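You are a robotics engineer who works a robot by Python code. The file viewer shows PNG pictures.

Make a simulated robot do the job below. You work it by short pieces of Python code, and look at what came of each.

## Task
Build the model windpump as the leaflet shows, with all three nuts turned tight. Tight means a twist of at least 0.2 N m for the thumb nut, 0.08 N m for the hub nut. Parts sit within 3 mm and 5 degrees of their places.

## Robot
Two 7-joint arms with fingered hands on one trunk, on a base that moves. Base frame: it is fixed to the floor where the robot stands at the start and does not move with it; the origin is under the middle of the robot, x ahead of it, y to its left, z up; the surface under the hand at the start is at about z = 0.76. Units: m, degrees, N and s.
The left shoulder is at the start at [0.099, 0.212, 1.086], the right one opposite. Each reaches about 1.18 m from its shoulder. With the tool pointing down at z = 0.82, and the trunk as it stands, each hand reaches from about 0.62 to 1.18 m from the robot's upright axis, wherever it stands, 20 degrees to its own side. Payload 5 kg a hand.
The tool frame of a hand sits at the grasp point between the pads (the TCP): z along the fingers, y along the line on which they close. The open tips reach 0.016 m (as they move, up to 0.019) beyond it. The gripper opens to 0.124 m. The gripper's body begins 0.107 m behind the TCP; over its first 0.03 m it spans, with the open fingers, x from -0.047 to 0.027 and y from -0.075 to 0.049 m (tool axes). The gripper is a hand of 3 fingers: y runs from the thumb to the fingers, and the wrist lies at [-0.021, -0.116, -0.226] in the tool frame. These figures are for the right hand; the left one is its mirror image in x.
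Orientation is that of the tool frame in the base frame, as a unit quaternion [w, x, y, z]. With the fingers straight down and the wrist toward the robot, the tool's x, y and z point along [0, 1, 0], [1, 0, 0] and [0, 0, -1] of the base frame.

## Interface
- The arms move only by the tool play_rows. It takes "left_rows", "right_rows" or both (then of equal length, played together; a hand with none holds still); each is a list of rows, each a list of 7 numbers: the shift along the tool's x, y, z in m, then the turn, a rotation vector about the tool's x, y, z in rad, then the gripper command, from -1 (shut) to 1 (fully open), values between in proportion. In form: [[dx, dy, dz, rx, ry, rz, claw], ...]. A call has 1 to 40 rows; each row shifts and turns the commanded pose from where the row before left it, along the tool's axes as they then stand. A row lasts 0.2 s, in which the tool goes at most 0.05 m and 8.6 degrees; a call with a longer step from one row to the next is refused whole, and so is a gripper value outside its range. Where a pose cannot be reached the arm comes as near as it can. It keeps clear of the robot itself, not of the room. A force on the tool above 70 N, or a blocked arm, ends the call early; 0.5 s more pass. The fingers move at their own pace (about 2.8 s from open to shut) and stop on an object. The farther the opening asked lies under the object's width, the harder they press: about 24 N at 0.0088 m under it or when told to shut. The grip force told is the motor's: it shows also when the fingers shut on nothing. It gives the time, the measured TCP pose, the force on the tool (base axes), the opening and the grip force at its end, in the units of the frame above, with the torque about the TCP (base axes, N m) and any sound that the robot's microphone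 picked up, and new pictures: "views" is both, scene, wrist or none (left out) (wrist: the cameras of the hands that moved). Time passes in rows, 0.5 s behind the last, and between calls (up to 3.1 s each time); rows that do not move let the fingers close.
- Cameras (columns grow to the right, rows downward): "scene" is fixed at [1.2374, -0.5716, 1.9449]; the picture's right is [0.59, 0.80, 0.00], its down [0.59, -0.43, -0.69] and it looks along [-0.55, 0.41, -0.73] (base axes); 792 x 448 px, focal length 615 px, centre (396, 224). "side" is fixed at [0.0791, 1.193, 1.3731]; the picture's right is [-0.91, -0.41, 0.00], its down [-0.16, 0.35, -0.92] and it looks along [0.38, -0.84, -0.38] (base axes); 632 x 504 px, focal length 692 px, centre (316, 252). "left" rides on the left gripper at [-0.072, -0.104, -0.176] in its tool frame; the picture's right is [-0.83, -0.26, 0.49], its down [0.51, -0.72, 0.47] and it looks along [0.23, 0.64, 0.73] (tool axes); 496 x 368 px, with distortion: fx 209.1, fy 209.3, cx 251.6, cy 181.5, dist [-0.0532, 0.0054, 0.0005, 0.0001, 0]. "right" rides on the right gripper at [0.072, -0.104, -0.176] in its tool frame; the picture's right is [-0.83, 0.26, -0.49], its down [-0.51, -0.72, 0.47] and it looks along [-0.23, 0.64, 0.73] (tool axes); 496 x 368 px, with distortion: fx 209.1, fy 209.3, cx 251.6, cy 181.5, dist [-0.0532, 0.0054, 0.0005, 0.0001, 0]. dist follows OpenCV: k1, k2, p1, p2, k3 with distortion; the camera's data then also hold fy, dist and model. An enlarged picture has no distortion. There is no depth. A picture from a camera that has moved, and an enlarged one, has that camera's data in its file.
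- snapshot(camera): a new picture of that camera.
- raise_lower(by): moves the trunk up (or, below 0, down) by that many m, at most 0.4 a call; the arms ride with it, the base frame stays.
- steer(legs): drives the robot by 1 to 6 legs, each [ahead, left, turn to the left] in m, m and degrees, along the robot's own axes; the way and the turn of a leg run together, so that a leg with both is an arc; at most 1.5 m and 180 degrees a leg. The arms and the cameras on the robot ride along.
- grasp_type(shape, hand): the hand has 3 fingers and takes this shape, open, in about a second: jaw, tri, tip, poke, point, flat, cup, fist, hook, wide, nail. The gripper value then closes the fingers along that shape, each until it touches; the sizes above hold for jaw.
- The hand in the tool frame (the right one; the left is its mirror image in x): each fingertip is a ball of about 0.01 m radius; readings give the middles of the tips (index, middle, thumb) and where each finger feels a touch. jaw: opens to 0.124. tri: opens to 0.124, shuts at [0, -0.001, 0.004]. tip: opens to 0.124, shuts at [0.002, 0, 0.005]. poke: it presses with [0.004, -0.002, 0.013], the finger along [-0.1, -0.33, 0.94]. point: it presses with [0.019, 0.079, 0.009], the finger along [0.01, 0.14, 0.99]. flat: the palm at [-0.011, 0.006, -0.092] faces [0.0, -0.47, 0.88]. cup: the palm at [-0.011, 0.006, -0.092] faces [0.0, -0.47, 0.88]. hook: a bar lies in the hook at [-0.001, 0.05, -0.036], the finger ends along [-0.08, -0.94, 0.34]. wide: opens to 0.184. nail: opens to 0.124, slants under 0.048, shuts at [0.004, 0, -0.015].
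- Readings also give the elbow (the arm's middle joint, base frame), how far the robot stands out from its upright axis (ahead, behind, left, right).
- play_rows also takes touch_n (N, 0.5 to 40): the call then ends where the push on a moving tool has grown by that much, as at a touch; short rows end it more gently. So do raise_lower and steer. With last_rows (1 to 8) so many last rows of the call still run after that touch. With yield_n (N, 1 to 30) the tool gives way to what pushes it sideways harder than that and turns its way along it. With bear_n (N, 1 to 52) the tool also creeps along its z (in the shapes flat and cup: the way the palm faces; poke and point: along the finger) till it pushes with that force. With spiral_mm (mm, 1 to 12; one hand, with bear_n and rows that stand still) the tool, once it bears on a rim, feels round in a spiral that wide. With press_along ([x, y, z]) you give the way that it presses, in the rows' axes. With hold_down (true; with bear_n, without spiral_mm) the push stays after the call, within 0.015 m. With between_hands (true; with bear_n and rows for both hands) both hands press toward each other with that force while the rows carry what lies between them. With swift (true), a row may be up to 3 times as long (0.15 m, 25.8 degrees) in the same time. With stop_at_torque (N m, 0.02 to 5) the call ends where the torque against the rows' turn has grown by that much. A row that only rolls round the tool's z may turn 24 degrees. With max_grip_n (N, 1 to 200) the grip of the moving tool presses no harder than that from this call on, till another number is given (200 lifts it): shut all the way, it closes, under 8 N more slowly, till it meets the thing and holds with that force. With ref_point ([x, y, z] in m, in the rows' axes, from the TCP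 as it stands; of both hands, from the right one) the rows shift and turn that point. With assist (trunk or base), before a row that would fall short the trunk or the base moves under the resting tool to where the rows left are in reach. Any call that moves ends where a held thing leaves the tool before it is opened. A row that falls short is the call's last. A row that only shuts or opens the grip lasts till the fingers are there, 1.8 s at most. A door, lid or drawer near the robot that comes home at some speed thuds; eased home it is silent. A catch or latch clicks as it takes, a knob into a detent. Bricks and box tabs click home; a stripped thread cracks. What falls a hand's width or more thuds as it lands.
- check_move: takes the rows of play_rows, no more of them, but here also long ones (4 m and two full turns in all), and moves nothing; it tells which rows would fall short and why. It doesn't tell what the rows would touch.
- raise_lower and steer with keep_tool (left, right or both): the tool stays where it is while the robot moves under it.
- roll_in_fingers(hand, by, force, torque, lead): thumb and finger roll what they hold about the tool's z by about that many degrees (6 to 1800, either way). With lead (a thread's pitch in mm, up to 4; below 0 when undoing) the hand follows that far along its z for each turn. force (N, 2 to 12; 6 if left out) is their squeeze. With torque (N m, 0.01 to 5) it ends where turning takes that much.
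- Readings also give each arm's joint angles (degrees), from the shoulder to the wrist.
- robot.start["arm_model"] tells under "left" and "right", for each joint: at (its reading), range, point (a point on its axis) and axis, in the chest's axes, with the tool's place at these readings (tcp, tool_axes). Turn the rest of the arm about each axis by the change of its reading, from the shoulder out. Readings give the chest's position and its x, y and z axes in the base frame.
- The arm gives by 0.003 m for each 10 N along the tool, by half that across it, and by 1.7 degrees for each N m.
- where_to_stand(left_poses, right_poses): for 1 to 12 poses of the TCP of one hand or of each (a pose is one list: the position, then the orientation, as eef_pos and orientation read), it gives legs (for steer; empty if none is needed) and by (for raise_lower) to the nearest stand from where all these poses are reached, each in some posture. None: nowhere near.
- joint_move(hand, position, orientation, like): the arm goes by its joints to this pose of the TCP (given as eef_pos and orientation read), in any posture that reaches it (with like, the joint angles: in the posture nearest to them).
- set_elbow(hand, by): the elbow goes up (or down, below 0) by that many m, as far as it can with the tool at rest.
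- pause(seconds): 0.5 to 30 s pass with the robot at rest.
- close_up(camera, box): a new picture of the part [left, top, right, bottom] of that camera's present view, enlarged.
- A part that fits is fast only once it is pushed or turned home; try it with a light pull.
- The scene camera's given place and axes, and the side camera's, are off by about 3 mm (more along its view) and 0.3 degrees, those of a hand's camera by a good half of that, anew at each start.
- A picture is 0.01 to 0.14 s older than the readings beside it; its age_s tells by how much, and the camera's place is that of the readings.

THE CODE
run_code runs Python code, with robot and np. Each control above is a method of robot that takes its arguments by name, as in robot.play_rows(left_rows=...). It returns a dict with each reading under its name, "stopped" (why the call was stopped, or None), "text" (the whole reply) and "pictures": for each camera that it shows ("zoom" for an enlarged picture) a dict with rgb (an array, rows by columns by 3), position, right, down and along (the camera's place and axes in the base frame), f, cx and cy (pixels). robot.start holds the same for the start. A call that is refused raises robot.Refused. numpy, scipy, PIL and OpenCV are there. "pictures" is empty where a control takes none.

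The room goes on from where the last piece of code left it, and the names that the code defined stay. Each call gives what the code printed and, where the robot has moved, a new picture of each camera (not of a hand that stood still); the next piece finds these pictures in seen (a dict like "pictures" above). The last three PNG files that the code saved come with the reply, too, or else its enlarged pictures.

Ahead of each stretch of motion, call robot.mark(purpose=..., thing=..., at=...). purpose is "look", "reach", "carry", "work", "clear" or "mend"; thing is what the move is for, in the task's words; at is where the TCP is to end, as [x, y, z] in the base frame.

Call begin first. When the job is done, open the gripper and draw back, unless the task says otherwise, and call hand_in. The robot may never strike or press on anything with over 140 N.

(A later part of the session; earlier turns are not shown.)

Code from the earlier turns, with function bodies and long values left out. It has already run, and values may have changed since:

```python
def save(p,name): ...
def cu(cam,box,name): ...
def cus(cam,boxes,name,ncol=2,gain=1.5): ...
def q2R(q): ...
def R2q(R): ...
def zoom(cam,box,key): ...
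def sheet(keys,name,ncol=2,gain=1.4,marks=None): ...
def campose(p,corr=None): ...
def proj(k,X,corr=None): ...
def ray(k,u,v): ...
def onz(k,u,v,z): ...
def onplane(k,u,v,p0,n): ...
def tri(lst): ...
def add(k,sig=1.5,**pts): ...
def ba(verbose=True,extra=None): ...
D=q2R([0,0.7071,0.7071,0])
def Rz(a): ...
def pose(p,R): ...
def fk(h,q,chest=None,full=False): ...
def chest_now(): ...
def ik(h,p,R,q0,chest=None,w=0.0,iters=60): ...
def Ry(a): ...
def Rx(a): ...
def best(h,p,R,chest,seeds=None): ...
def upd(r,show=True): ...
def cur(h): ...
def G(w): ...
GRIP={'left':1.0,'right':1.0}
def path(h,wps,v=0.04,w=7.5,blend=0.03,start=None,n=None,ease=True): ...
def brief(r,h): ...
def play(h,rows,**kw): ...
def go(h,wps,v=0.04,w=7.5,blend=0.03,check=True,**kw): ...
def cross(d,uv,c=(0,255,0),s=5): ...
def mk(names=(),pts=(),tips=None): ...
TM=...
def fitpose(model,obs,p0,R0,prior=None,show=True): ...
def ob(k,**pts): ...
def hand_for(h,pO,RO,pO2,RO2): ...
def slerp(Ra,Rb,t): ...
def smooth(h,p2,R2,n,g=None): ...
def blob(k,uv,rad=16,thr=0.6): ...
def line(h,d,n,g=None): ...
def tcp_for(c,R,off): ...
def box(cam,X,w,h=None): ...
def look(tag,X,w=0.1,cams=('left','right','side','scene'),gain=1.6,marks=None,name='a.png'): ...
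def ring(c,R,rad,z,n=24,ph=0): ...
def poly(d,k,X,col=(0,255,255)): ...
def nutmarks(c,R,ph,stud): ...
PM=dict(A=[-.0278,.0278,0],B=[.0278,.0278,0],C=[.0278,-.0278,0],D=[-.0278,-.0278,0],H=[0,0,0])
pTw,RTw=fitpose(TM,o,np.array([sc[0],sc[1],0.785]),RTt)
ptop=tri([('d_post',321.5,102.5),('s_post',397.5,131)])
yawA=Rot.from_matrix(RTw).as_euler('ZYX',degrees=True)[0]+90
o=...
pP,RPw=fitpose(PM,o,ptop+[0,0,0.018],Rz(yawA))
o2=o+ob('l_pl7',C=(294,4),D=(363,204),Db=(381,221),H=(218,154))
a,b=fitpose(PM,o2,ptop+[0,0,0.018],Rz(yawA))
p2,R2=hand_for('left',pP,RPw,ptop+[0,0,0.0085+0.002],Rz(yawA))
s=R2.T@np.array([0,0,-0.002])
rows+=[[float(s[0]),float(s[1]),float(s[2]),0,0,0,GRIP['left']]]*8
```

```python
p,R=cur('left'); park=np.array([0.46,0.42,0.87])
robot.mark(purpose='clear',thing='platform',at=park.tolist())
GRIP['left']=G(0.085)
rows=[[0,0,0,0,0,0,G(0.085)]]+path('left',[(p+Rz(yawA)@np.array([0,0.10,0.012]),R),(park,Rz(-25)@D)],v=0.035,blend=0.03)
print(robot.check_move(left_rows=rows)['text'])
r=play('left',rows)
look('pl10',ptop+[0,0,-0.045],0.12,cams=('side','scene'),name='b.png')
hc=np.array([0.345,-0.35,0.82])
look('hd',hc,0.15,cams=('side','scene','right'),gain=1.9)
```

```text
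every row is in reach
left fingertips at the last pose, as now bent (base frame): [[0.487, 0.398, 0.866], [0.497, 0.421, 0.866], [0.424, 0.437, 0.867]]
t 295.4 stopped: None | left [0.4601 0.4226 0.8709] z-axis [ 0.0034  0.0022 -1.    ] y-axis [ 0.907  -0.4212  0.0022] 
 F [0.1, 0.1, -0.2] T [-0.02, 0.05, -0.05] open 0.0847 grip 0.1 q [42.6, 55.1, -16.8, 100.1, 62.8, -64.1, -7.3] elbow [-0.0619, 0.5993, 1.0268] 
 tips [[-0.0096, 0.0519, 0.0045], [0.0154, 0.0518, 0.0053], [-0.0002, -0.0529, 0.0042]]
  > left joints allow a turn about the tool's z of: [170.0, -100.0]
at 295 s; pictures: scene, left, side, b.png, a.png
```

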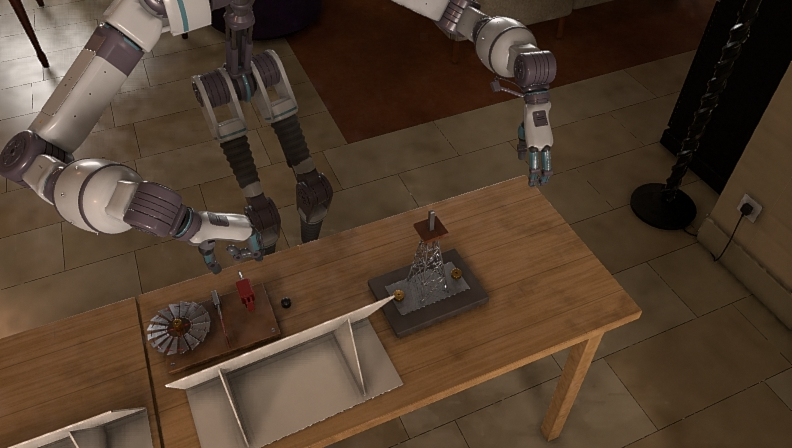

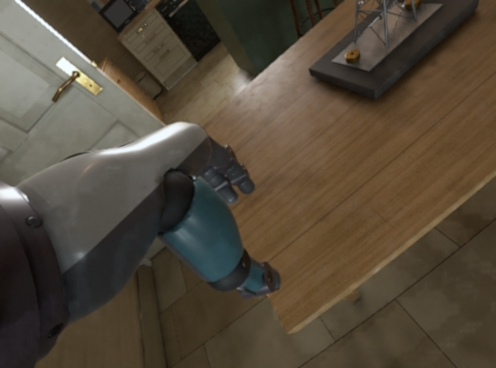

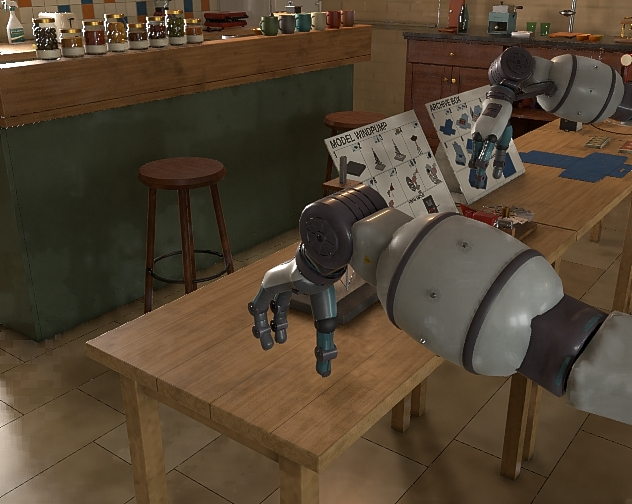

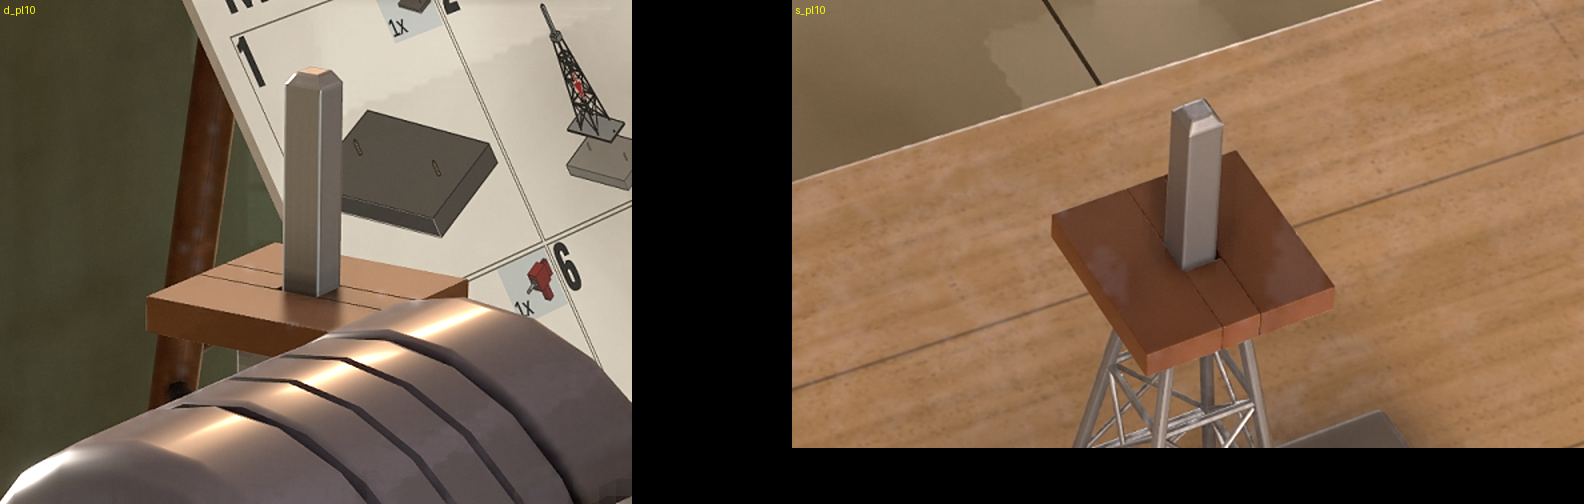

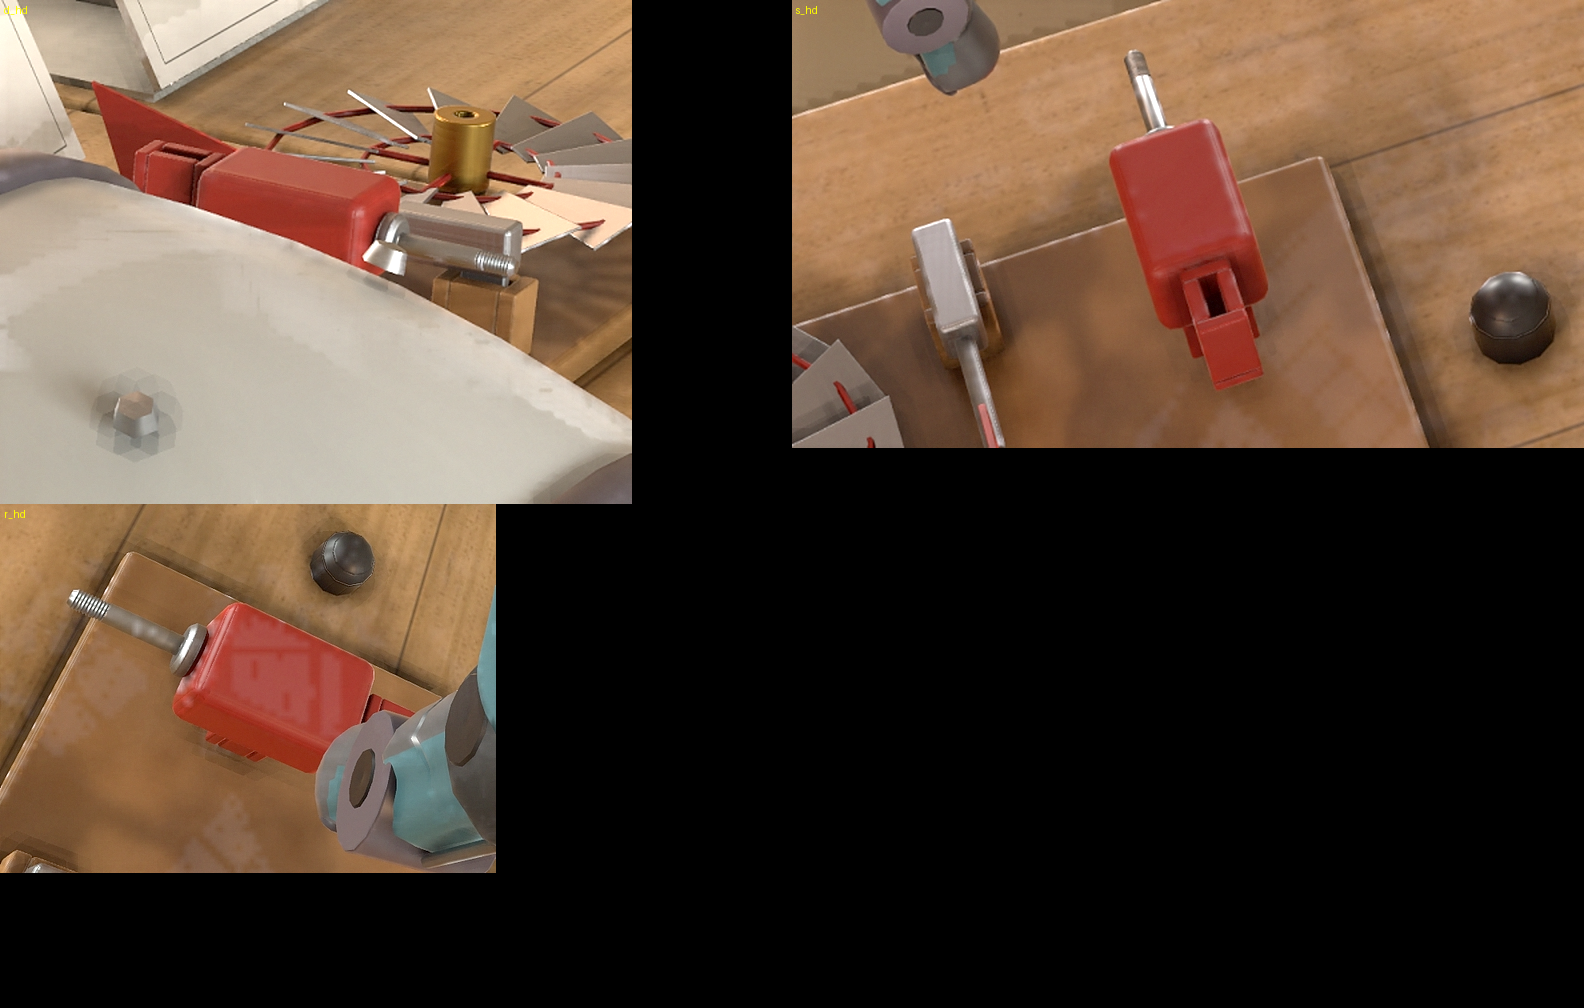

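```python
ax=tri([('r_hd',72,94),('d_hd',513,266),('s_hd',342,55),('r_tray3',86,242),('r_head',154,322)]); print('axtip',ax)
sTL=tri([('s_hd',452,310),('d_tray2',102,158)]); sTR=tri([('s_hd',405,322),('d_tray2',116,149)]); sBL=tri([('s_hd',471,374),('d_tray2',98,236)]); print(sTL,sTR,sBL)
d=(sTL+sTR)/2-ax; yawH=np.degrees(np.arctan2(d[1],d[0])); print(yawH,np.linalg.norm(d[:2]))
RHd=Rz(yawH); ny=RHd[:,1]
def loc(X): return np.round(RHd.T@(X-ax)*1000,1)
for nm,uv,off in [('sock bot rear',(185,340),0.009),('sock bot front',(237,350),0.009),('sock bot front R',(263,338),-0.009),('peg',(201,373),0.005),('peg',(228,378),0.005),('collar',(333,238),0),('body rear top',(158,180),0.015),('body rear bot',(157,256),0.015),('body front bot',(296,284),0.015),('body front top',(300,200),0.015)]:
    print(nm,loc(onplane('d_tray2',*uv,ax+ny*off,ny)))
print(loc(sTL),loc(sTR),loc(sBL))
for uv in [(411,289),(428,285),(418,316),(437,311)]: print('slot',loc(onz('s_hd',*uv,sTL[2])))
```

```text
axtip [ 0.2876 -0.337   0.8278]
[ 0.4007 -0.3546  0.842 ] [ 0.398  -0.3667  0.8422] [ 0.4008 -0.3551  0.8135]
-11.961728325066721 0.11417626507897861
sock bot rear [ 79.    9.  -42.8]
sock bot front [ 60.6   9.  -42.1]
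sock bot front R [ 59.1  -9.  -43.1]
peg [ 74.    5.  -54.8]
peg [ 64.4   5.  -54.3]
collar [35.1  0.   0.3]
body rear top [91.1 15.  13. ]
body rear bot [ 89.1  15.  -13.3]
body front bot [ 40.3  15.  -12.4]
body front top [41.8 15.  16.4]
[114.2   6.2  14.1] [114.1  -6.2  14.4] [114.4   5.8 -14.3]
slot [101.3  -2.8  14.1]
slot [101.9   1.8  14.1]
slot [111.1  -3.4  14.1]
slot [111.5   1.8  14.1]
at 295 s; pictures: none, as the robot has not moved
```

```python
def boxw(d,k,p,R,lo,hi,col=(0,255,255)):
    c=np.array([[x,y,z] for x in(lo[0],hi[0]) for y in(lo[1],hi[1]) for z in(lo[2],hi[2])])/1000; U=proj(k,p+c@R.T)
    for i in range(8):
        for j in (1,2,4):
            if not i&j: d.line([tuple(U[i]),tuple(U[i|j])],fill=col)
def headmarks(p,R,extra=None):
    def f(k,d):
        boxw(d,k,p,R,(-29.5,-15,-15.5),(24,15,15.5)); boxw(d,k,p,R,(-9.2,-9,-42.7),(9.2,9,-15.5),(0,255,0)); boxw(d,k,p,R,(24,-6.2,-14.3),(45,6.2,14.3),(255,255,0))
        Rax=R@Ry(90); poly(d,k,ring(p,Rax,0.003,-0.0693),(255,0,255)); poly(d,k,ring(p,Rax,0.008,-0.034),(255,0,255))
        if extra: extra(k,d)
    return f
pH=ax+RHd@np.array([0.0693,0,0]); print(pH)
sheet(['d_tray2','s_hd','r_hd','r_head'],'a.png',gain=1.8,marks=headmarks(pH,RHd))
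```

```text
[ 0.3554 -0.3514  0.8278]
at 295 s; pictures: a.png
```

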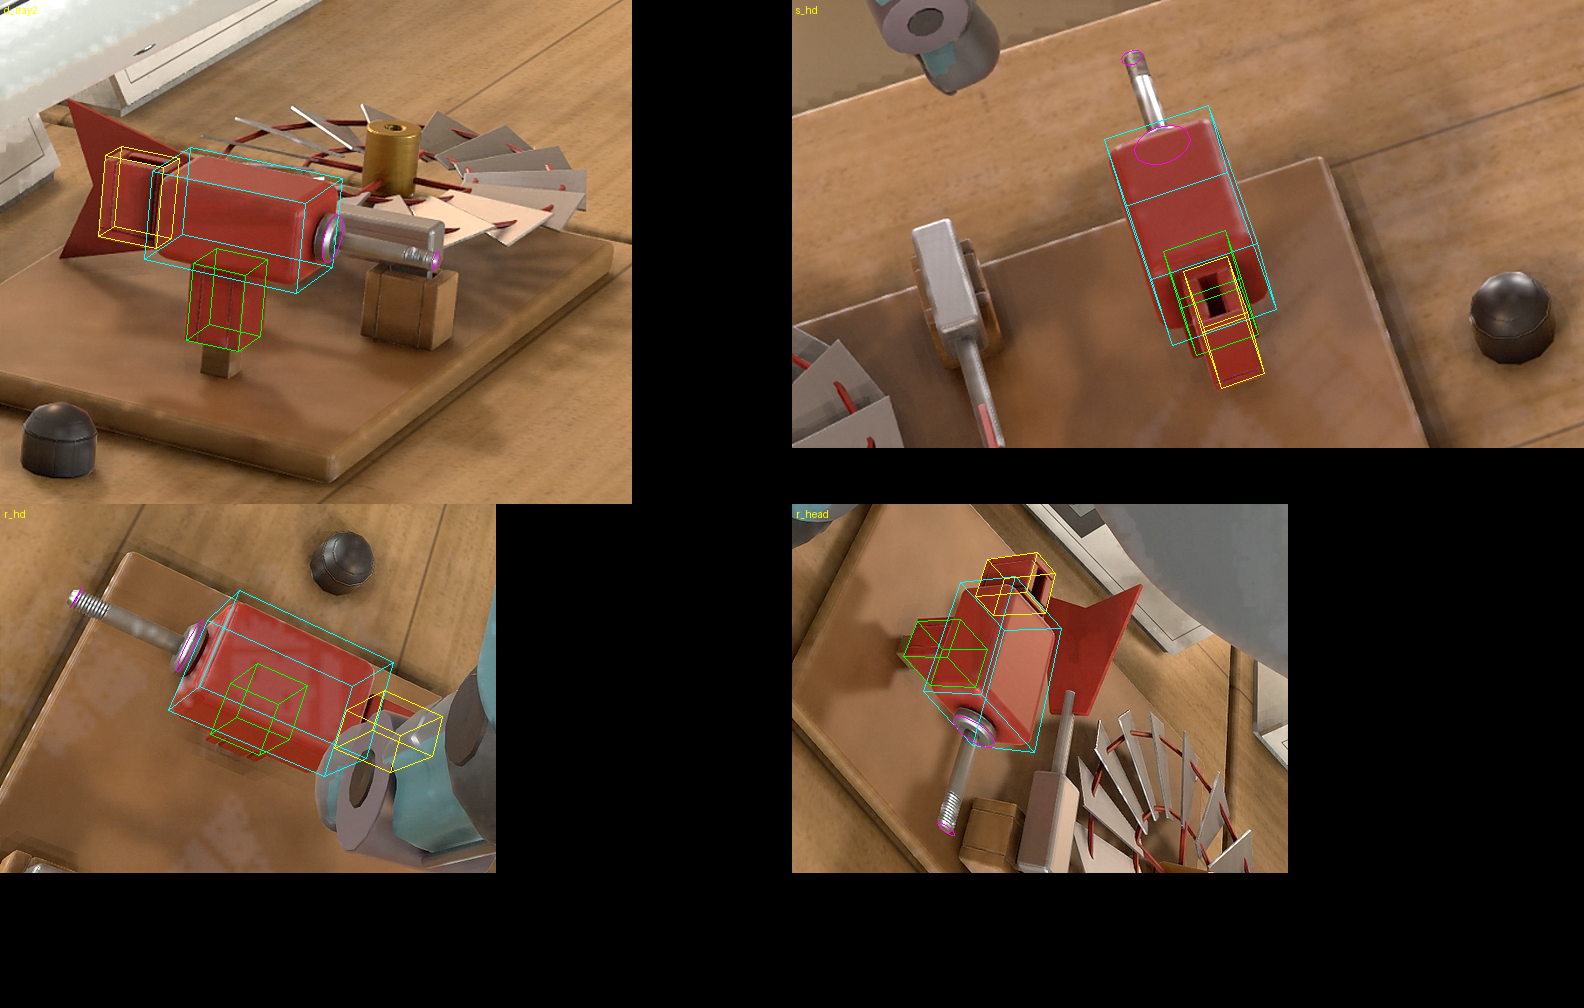

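```python
RH=Rz(yawH+90)@D
pg=pH+RHd@np.array([-0.005,0.0005,0.004])
robot.mark(purpose='reach',thing='head',at=pg.tolist())
r=upd(robot.grasp_type(shape='jaw',hand='right'),False); GRIP['right']=1.0
r=go('right',[(pg+[0,0,0.045],RH,G(0.05)),(pg+[0,0,0.015],RH,G(0.046))],v=0.015,blend=0.01)
p,R=cur('right')
r=play('right',smooth('right',pg,RH,3)+[[0,0,0,0,0,0,G(0.015)]]*3,max_grip_n=20)
look('hd2',pH,0.15,cams=('side','scene','right'),gain=1.9,marks=headmarks(pH,RHd))
```

```text
t 298.7 stopped: None | right [ 0.348  -0.3496  0.8462] z-axis [ 0.0006  0.006  -1.    ] y-axis [0.2109 0.9775 0.006 ] 
 F [0.0, -0.1, 0.7] T [-0.02, -0.02, 0.0] open 0.0472 grip 0.1 q [39.9, 55.1, -18.2, 102.9, 89.0, -78.0, -57.7] elbow [-0.0776, -0.5983, 1.0255] 
 tips [[0.0091, 0.0338, 0.0064], [-0.0153, 0.0331, 0.0055], [-0.0001, -0.0347, 0.0038]]
  > right joints allow a turn about the tool's z of: [140.0, -140.0]
t 300.9 stopped: None | right [ 0.3533 -0.3496  0.8326] z-axis [-0.0046 -0.0055 -1.    ] y-axis [ 0.2068  0.9784 -0.0064] 
 F [-1.0, -3.2, -0.7] T [-0.03, 0.03, -0.05] open 0.0239 grip 19.3 q [40.3, 54.3, -19.3, 101.5, 87.9, -77.9, -58.6] elbow [-0.0687, -0.5911, 1.0168] 
 tips [[0.008, 0.0204, 0.006], [-0.0163, 0.0215, 0.0044], [0.0007, -0.0262, 0.0036]]
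  > right_touch: [[0.0082, 0.0138, 0.0053], [-0.0167, 0.0137, 0.0044], [0.0001, -0.0182, 0.004]]
  > right joints allow a turn about the tool's z of: [140.0, -140.0]
at 301 s; pictures: scene, right, side, a.png
```

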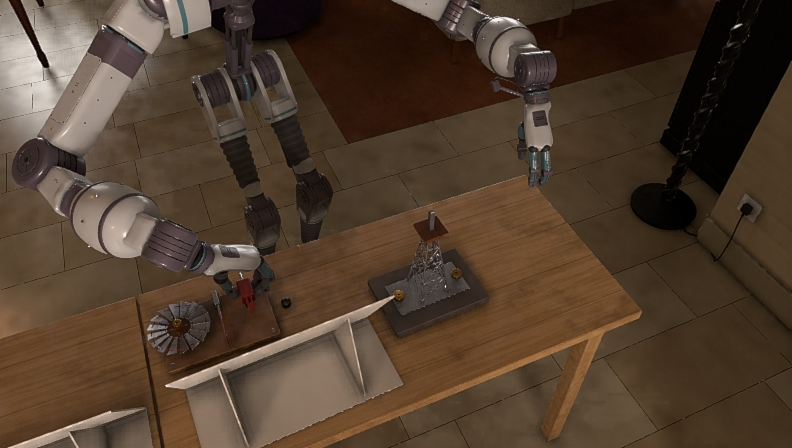

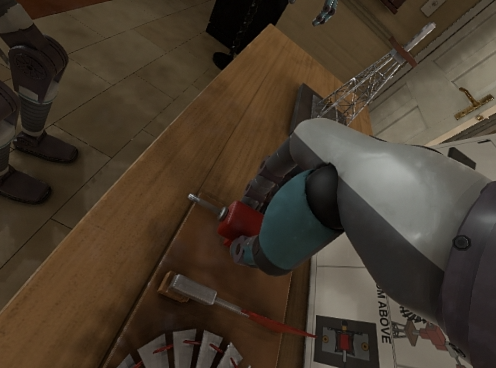

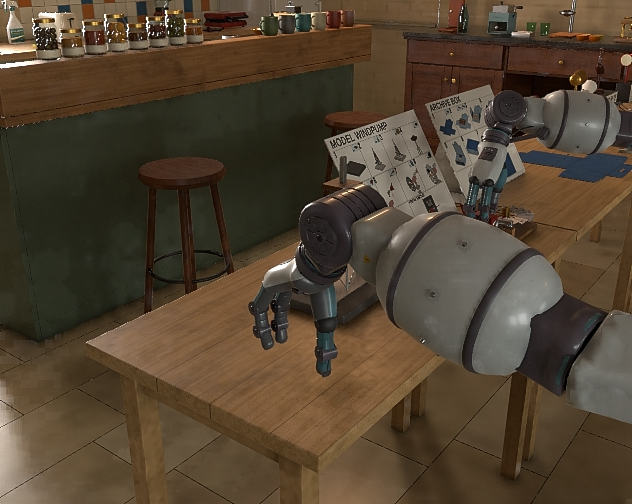

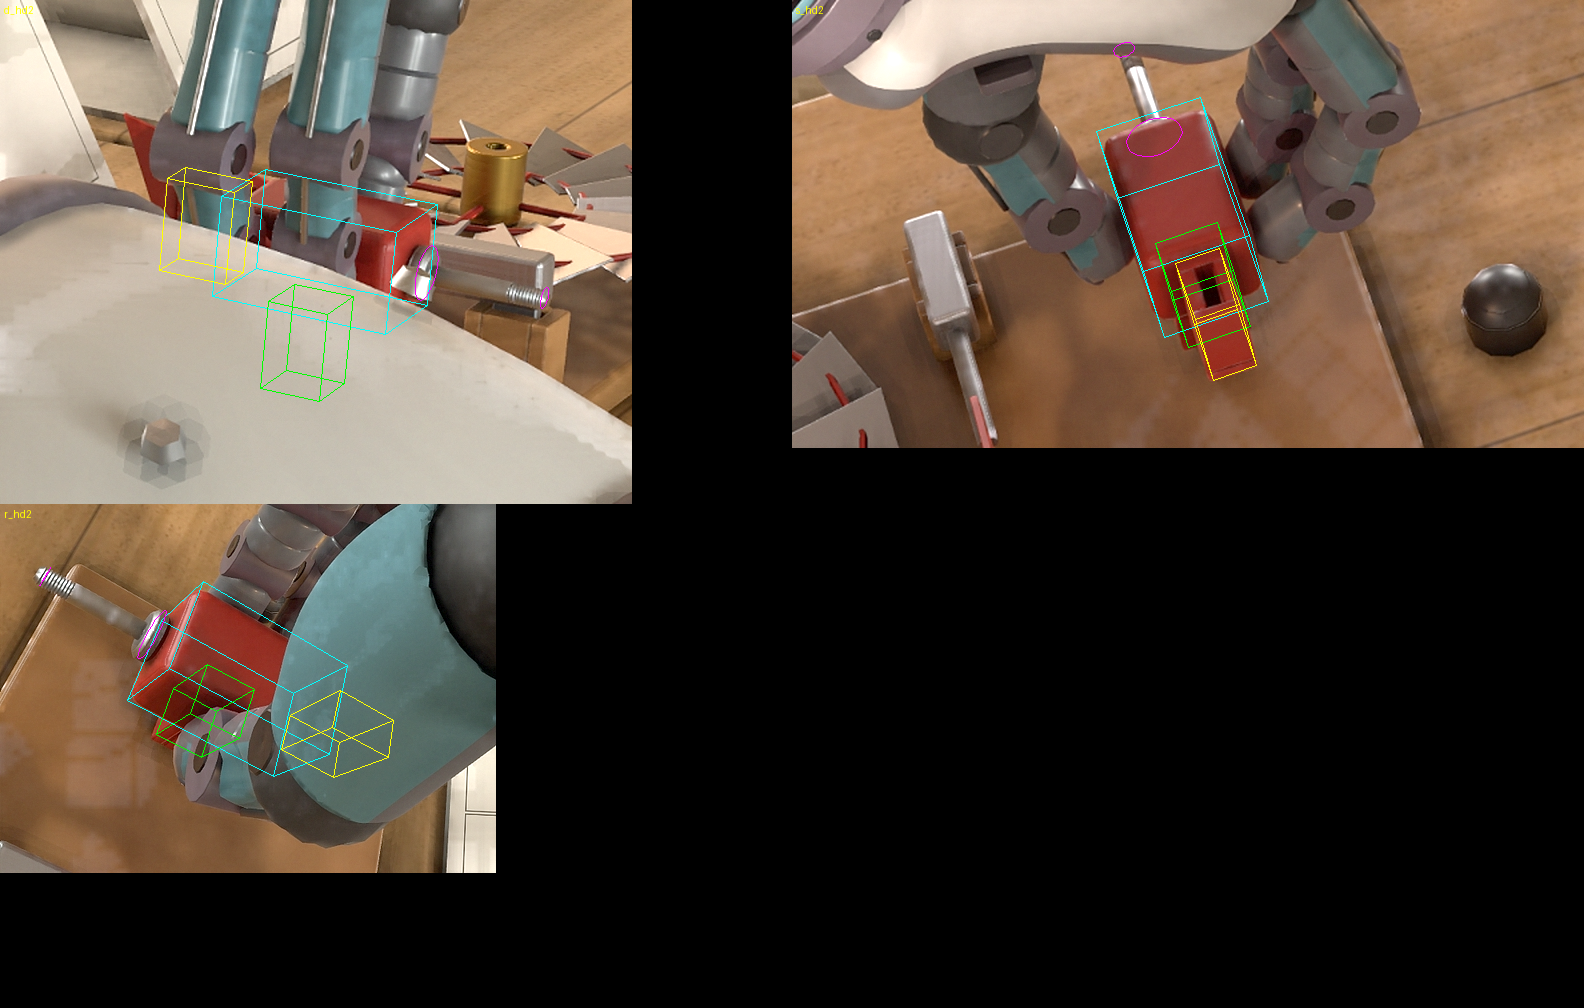

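```python
p0,R0=cur('right')
robot.mark(purpose='carry',thing='head',at=[0.56,0.01,1.063])
r=play('right',line('right',[-0.0003,-0.0012,0.002],1)+line('right',[0,0,0.048],10),touch_n=15)
p,R=cur('right'); pH1=pH+(p-p0)
look('hd3',pH1-[0,0,0.015],0.16,cams=('side','scene','right'),gain=1.9,marks=headmarks(pH1,RHd))
```

```text
t 303.6 stopped: None | right [ 0.3517 -0.3506  0.8819] z-axis [-0.0026 -0.0058 -1.    ] y-axis [ 0.2048  0.9788 -0.0062] 
 F [0.6, 0.0, -1.8] T [0.03, 0.0, -0.03] open 0.0238 grip 20.2 q [42.5, 56.1, -17.9, 104.2, 90.1, -80.7, -55.3] elbow [-0.0664, -0.6036, 1.0358] 
 tips [[0.0081, 0.0204, 0.0054], [-0.0163, 0.0215, 0.0044], [0.0007, -0.0262, 0.0036]]
  > right_touch: [[0.0081, 0.0149, 0.0053], [-0.0162, 0.0137, 0.0038], [-0.0008, -0.0175, 0.0041]]
  > right joints allow a turn about the tool's z of: [130.0, -140.0]
at 304 s; pictures: scene, right, side, a.png
```

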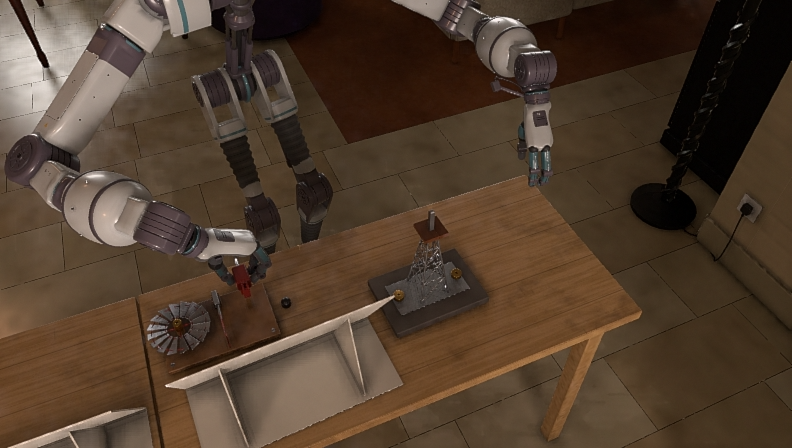

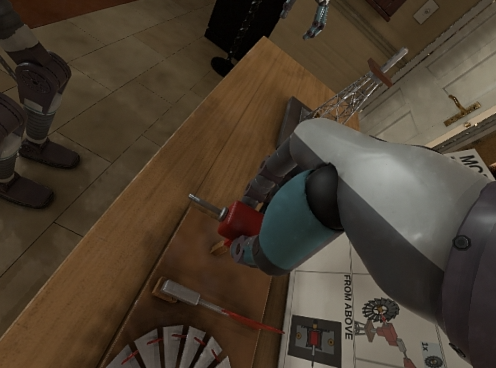

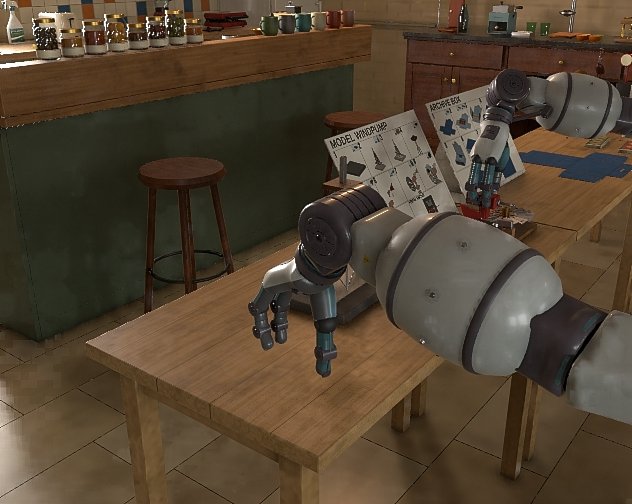

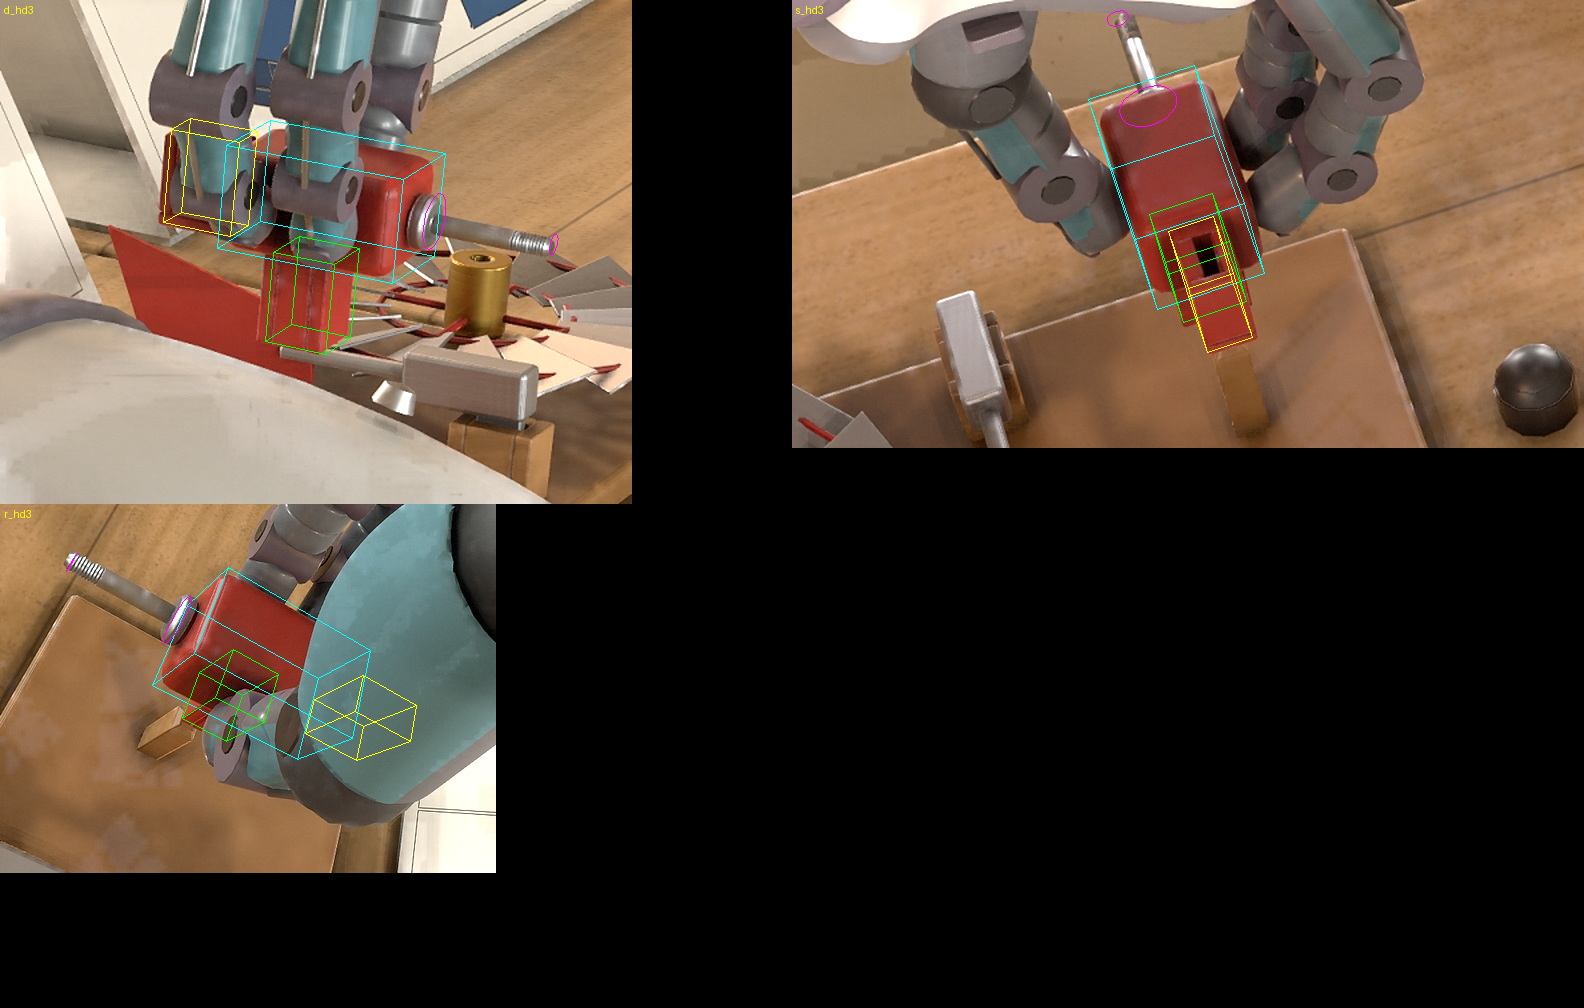

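```python
pH1=pH1+np.array([0.0008,0.001,0])
p2,R2=hand_for('right',pH1,RHd,ptop+[0,0,0.0427+0.009],Rz(yawA))
r=go('right',[(np.array([0.41,-0.25,1.04]),R2),(p2+[-0.02,-0.05,0.025],R2),(p2+[0,0,0.018],R2),(p2,R2)],v=0.035,blend=0.03)
p,R=cur('right'); pH2=ptop+[0,0,0.0517]+(p-p2)
look('hd4',pH2-[0.005,0,0.02],0.15,cams=('side','scene','right'),gain=1.7)
```

```text
t 307.5 stopped: None | right [0.5604 0.0104 1.1014] z-axis [ 0.004  -0.0004 -1.    ] y-axis [0.1753 0.9845 0.0004] 
 F [0.5, 0.3, -2.1] T [0.03, -0.02, 0.0] open 0.0238 grip 19.7 q [88.2, 17.1, -39.9, 78.4, 75.4, -91.5, -33.6] elbow [0.2435, -0.3315, 1.1174] 
 tips [[0.0084, 0.0196, 0.0047], [-0.015, 0.0223, 0.0038], [-0.0006, -0.0252, 0.0031]]
  > right_touch: [[0.0087, 0.0142, 0.0046], [-0.0163, 0.0141, 0.0038], [-0.0009, -0.0179, 0.0041]]
  > right joints allow a turn about the tool's z of: [210.0, -120.0]
at 307 s; pictures: scene, right, side, a.png
```

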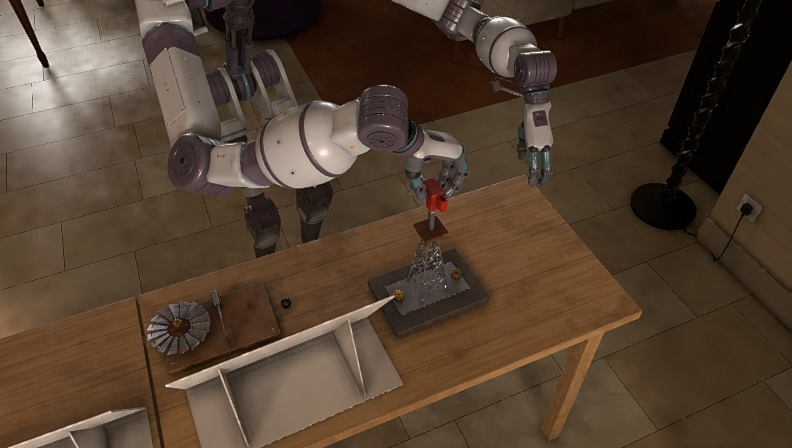

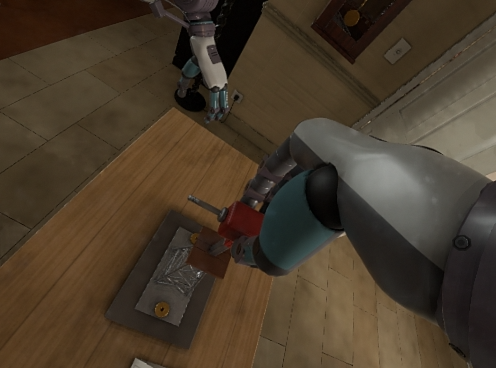

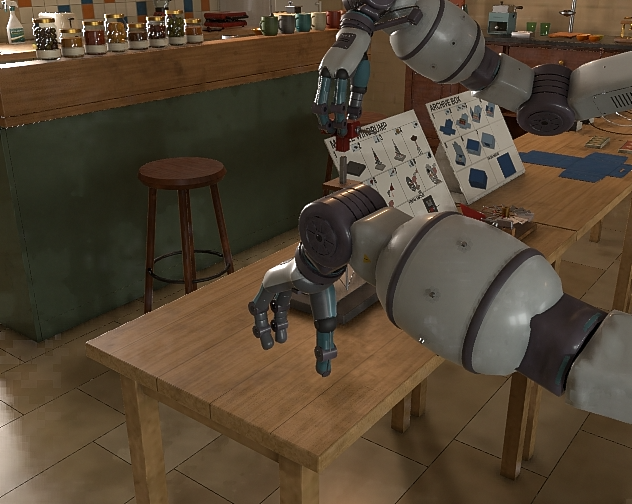

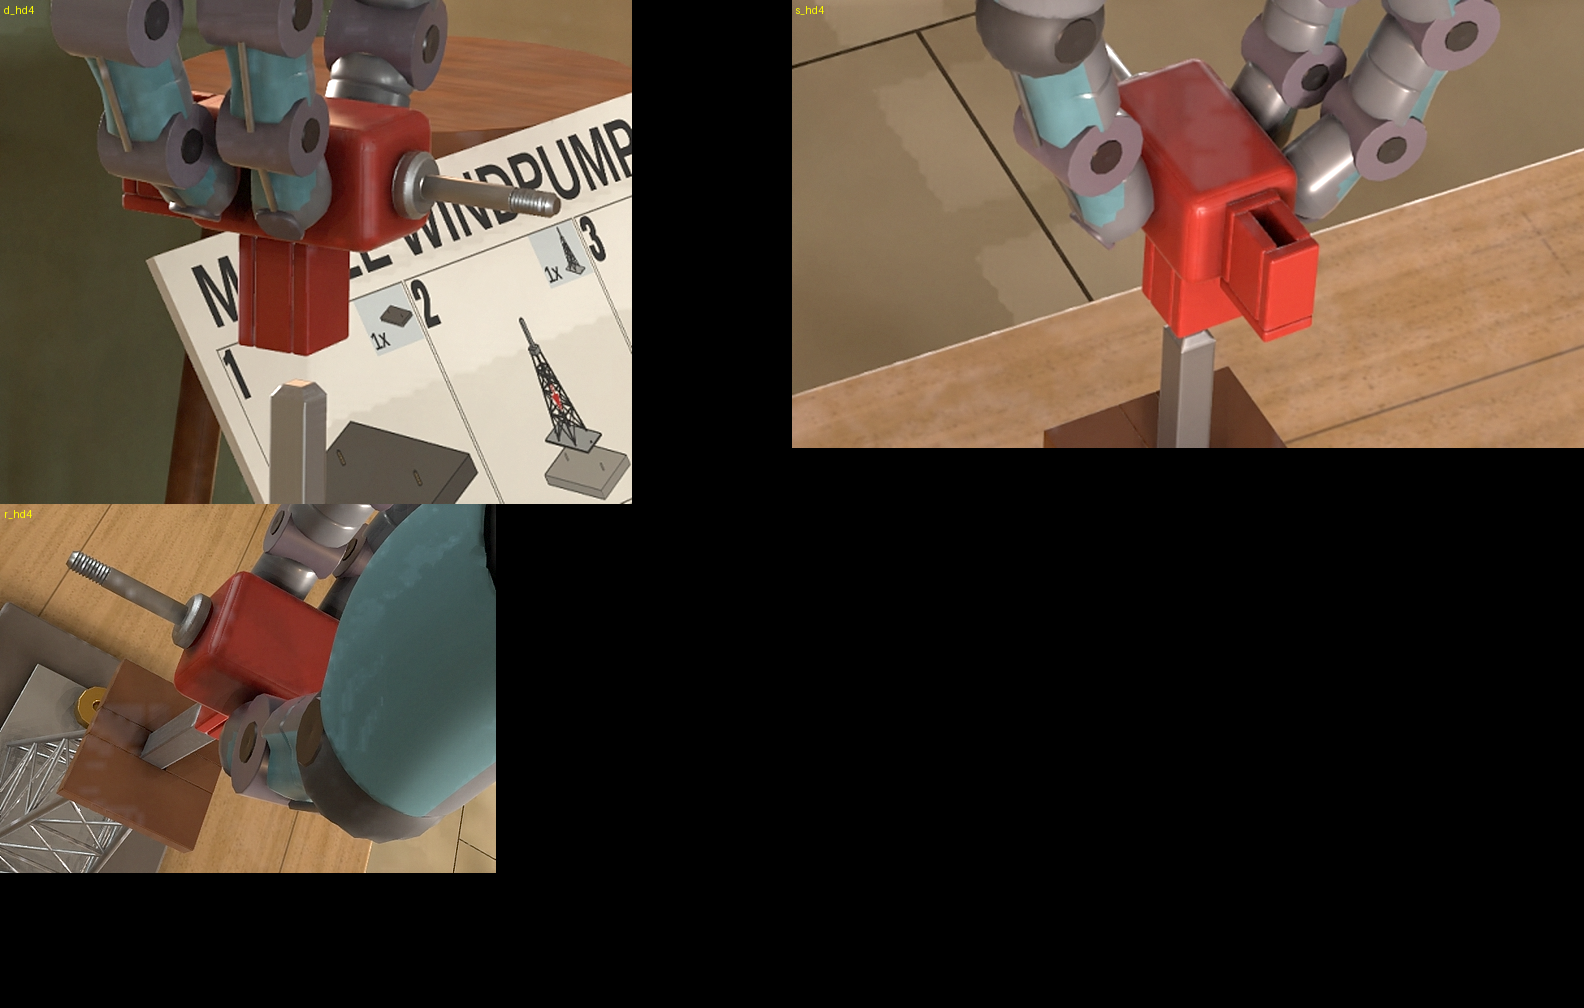

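```python
HM=dict(ax=[-.0693,0,0],sRL=[.0091,.0091,-.0427],sFL=[-.0091,.0091,-.0427],sFR=[-.0091,-.0091,-.0427],sRR=[.0091,-.0091,-.0427],tTL=[.045,.0062,.0143],tTR=[.045,-.0062,.0143],tBL=[.045,.0062,-.0143],tBR=[.045,-.0062,-.0143])
o=ob('d_hd4',ax=(555,206),sRL=(239,345),sFL=(306,356),sFR=(349,340),tBL=(122,207))+ob('s_hd4',sRR=(388,338),sFR=(351,289),tTL=(527,239),tTR=(480,254),tBL=(519,327),tBR=(473,342))+ob('r_hd4',ax=(74,56))
pH2,RH2=fitpose(HM,o,pH2,Rz(yawA)); bot=pH2+RH2@np.array([0,0,-.0427]); print((bot-ptop)*1000)
print(proj('d_hd4',ptop),proj('s_hd4',ptop))
sheet(['d_hd4','s_hd4','r_hd4'],'a.png',gain=1.7,marks=headmarks(pH2,RH2,lambda k,d:boxw(d,k,ptop,Rz(yawA),(-5,-5,-53.5),(5,5,-3),(255,255,255))))
```

```text
pos [0.5636 0.0092 1.0964] ypr [-9.0761 -0.8888 -0.854 ] zaxis [-0.013   0.0172  0.9998] 
res [-0.7  1.5  4.1  0.2  1.8  0.7 -2.  -0.1  3.5 -0.9 -0.2 -2.4  2.1  2.2 -1.2  0.8  1.3  1.7 -0.6 -2.4  1.7 -1.5  5.2  2.7]
[ 1.5202 -0.7456  9.5469]
[299.3002 382.6802] [398.6542 323.7346]
at 307 s; pictures: a.png
```

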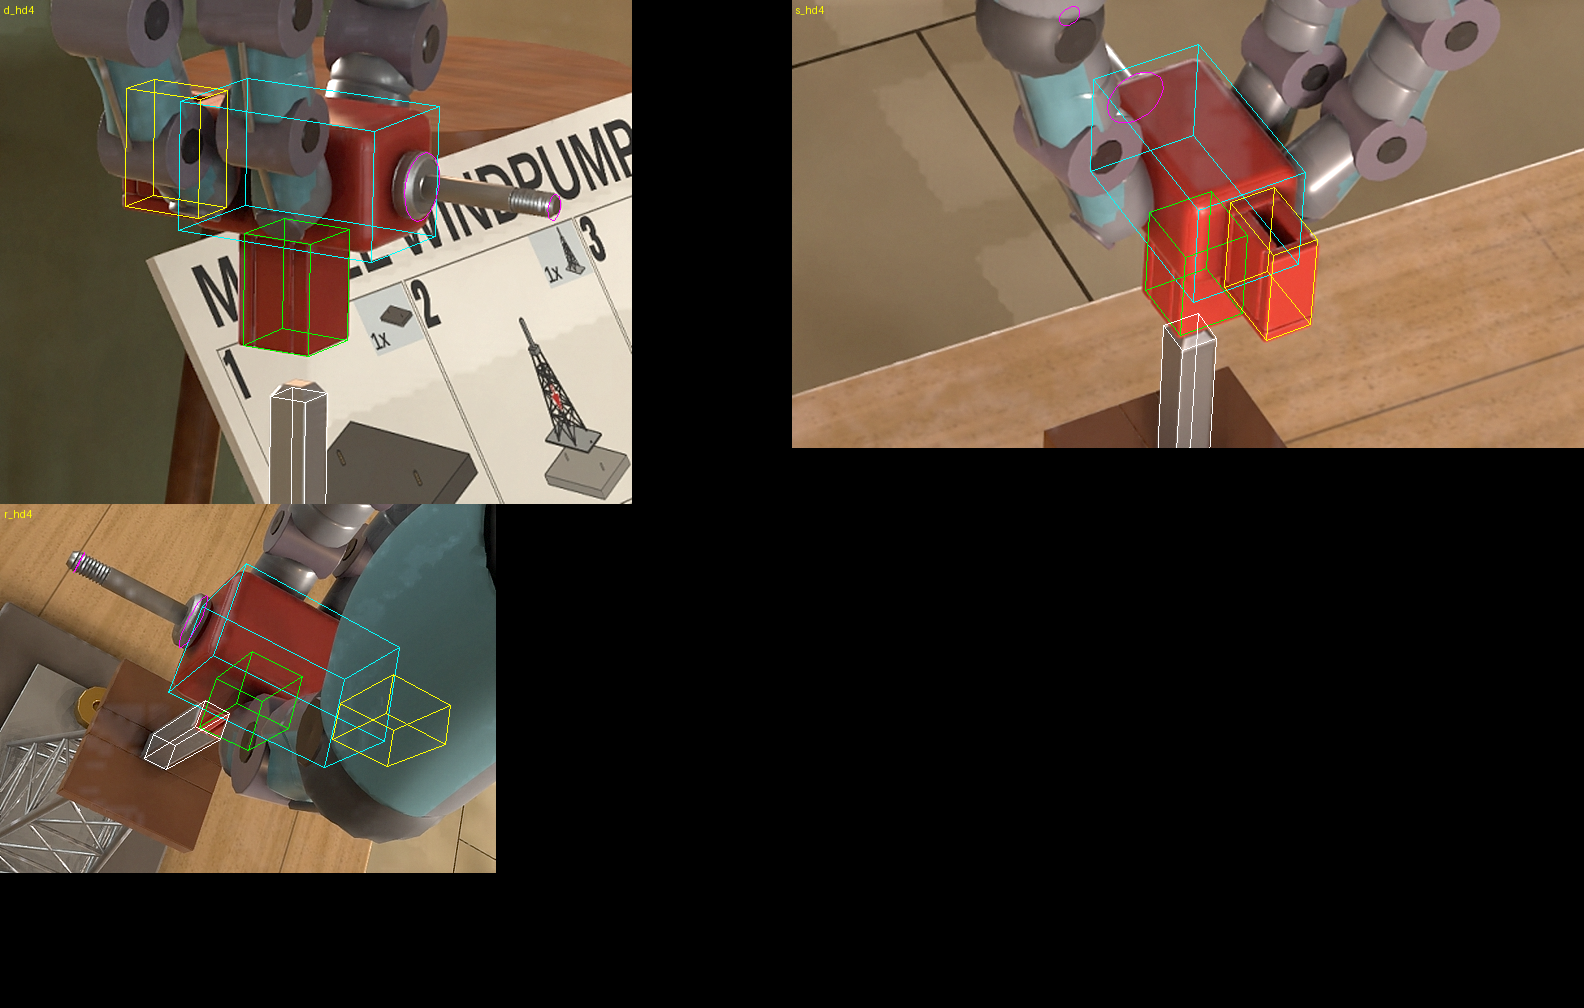

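```python
p2,R2=hand_for('right',pH2,RH2,ptop+[0,0,0.0427+0.002],Rz(yawA))
def down(R,d,n,g): 
    s=R.T@np.array(d,float)/n; return [[float(s[0]),float(s[1]),float(s[2]),0,0,0,g] for _ in range(n)]
rows=smooth('right',p2,R2,3)+down(R2,[0,0,-0.010],5,GRIP['right'])+down(R2,[0,0,-0.024],8,GRIP['right'])
r=play('right',rows,touch_n=6)
p,R=cur('right'); print('depth',p2[2]-p[2]-0.002)
look('hd5',ptop+[-0.005,0,0.0],0.15,cams=('side','scene','right'),gain=1.7)
```

```text
t 311.5 stopped: stopped in row 16 (right hand): the force on the tool changed by as much as was asked; the commanded pose now lies on the row's line, as far along as the tool got | right [0.5603 0.0096 1.0643] z-axis [-0.009   0.0109 -0.9999] y-axis [0.1951 0.9807 0.009 ] 
 F [2.0, 0.5, 1.0] T [0.01, -0.05, 0.04] open 0.024 grip 19.5 q [85.1, 17.5, -40.0, 78.8, 74.5, -89.4, -33.8] elbow [0.232, -0.3336, 1.0902] 
 tips [[0.0087, 0.0212, 0.0051], [-0.0145, 0.0217, 0.0043], [-0.0005, -0.0266, 0.0038]]
  > right_touch: [[0.0091, 0.0141, 0.0051], [-0.0151, 0.014, 0.0038], [0.0002, -0.0175, 0.0033]]
  > right joints allow a turn about the tool's z of: [210.0, -130.0]
  > stopped in row 16 (right hand): the force on the tool changed by as much as was asked; the commanded pose now lies on the row's line, as far along as the tool got
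depth 0.02762316874008941
at 312 s; pictures: scene, right, side, a.png
```

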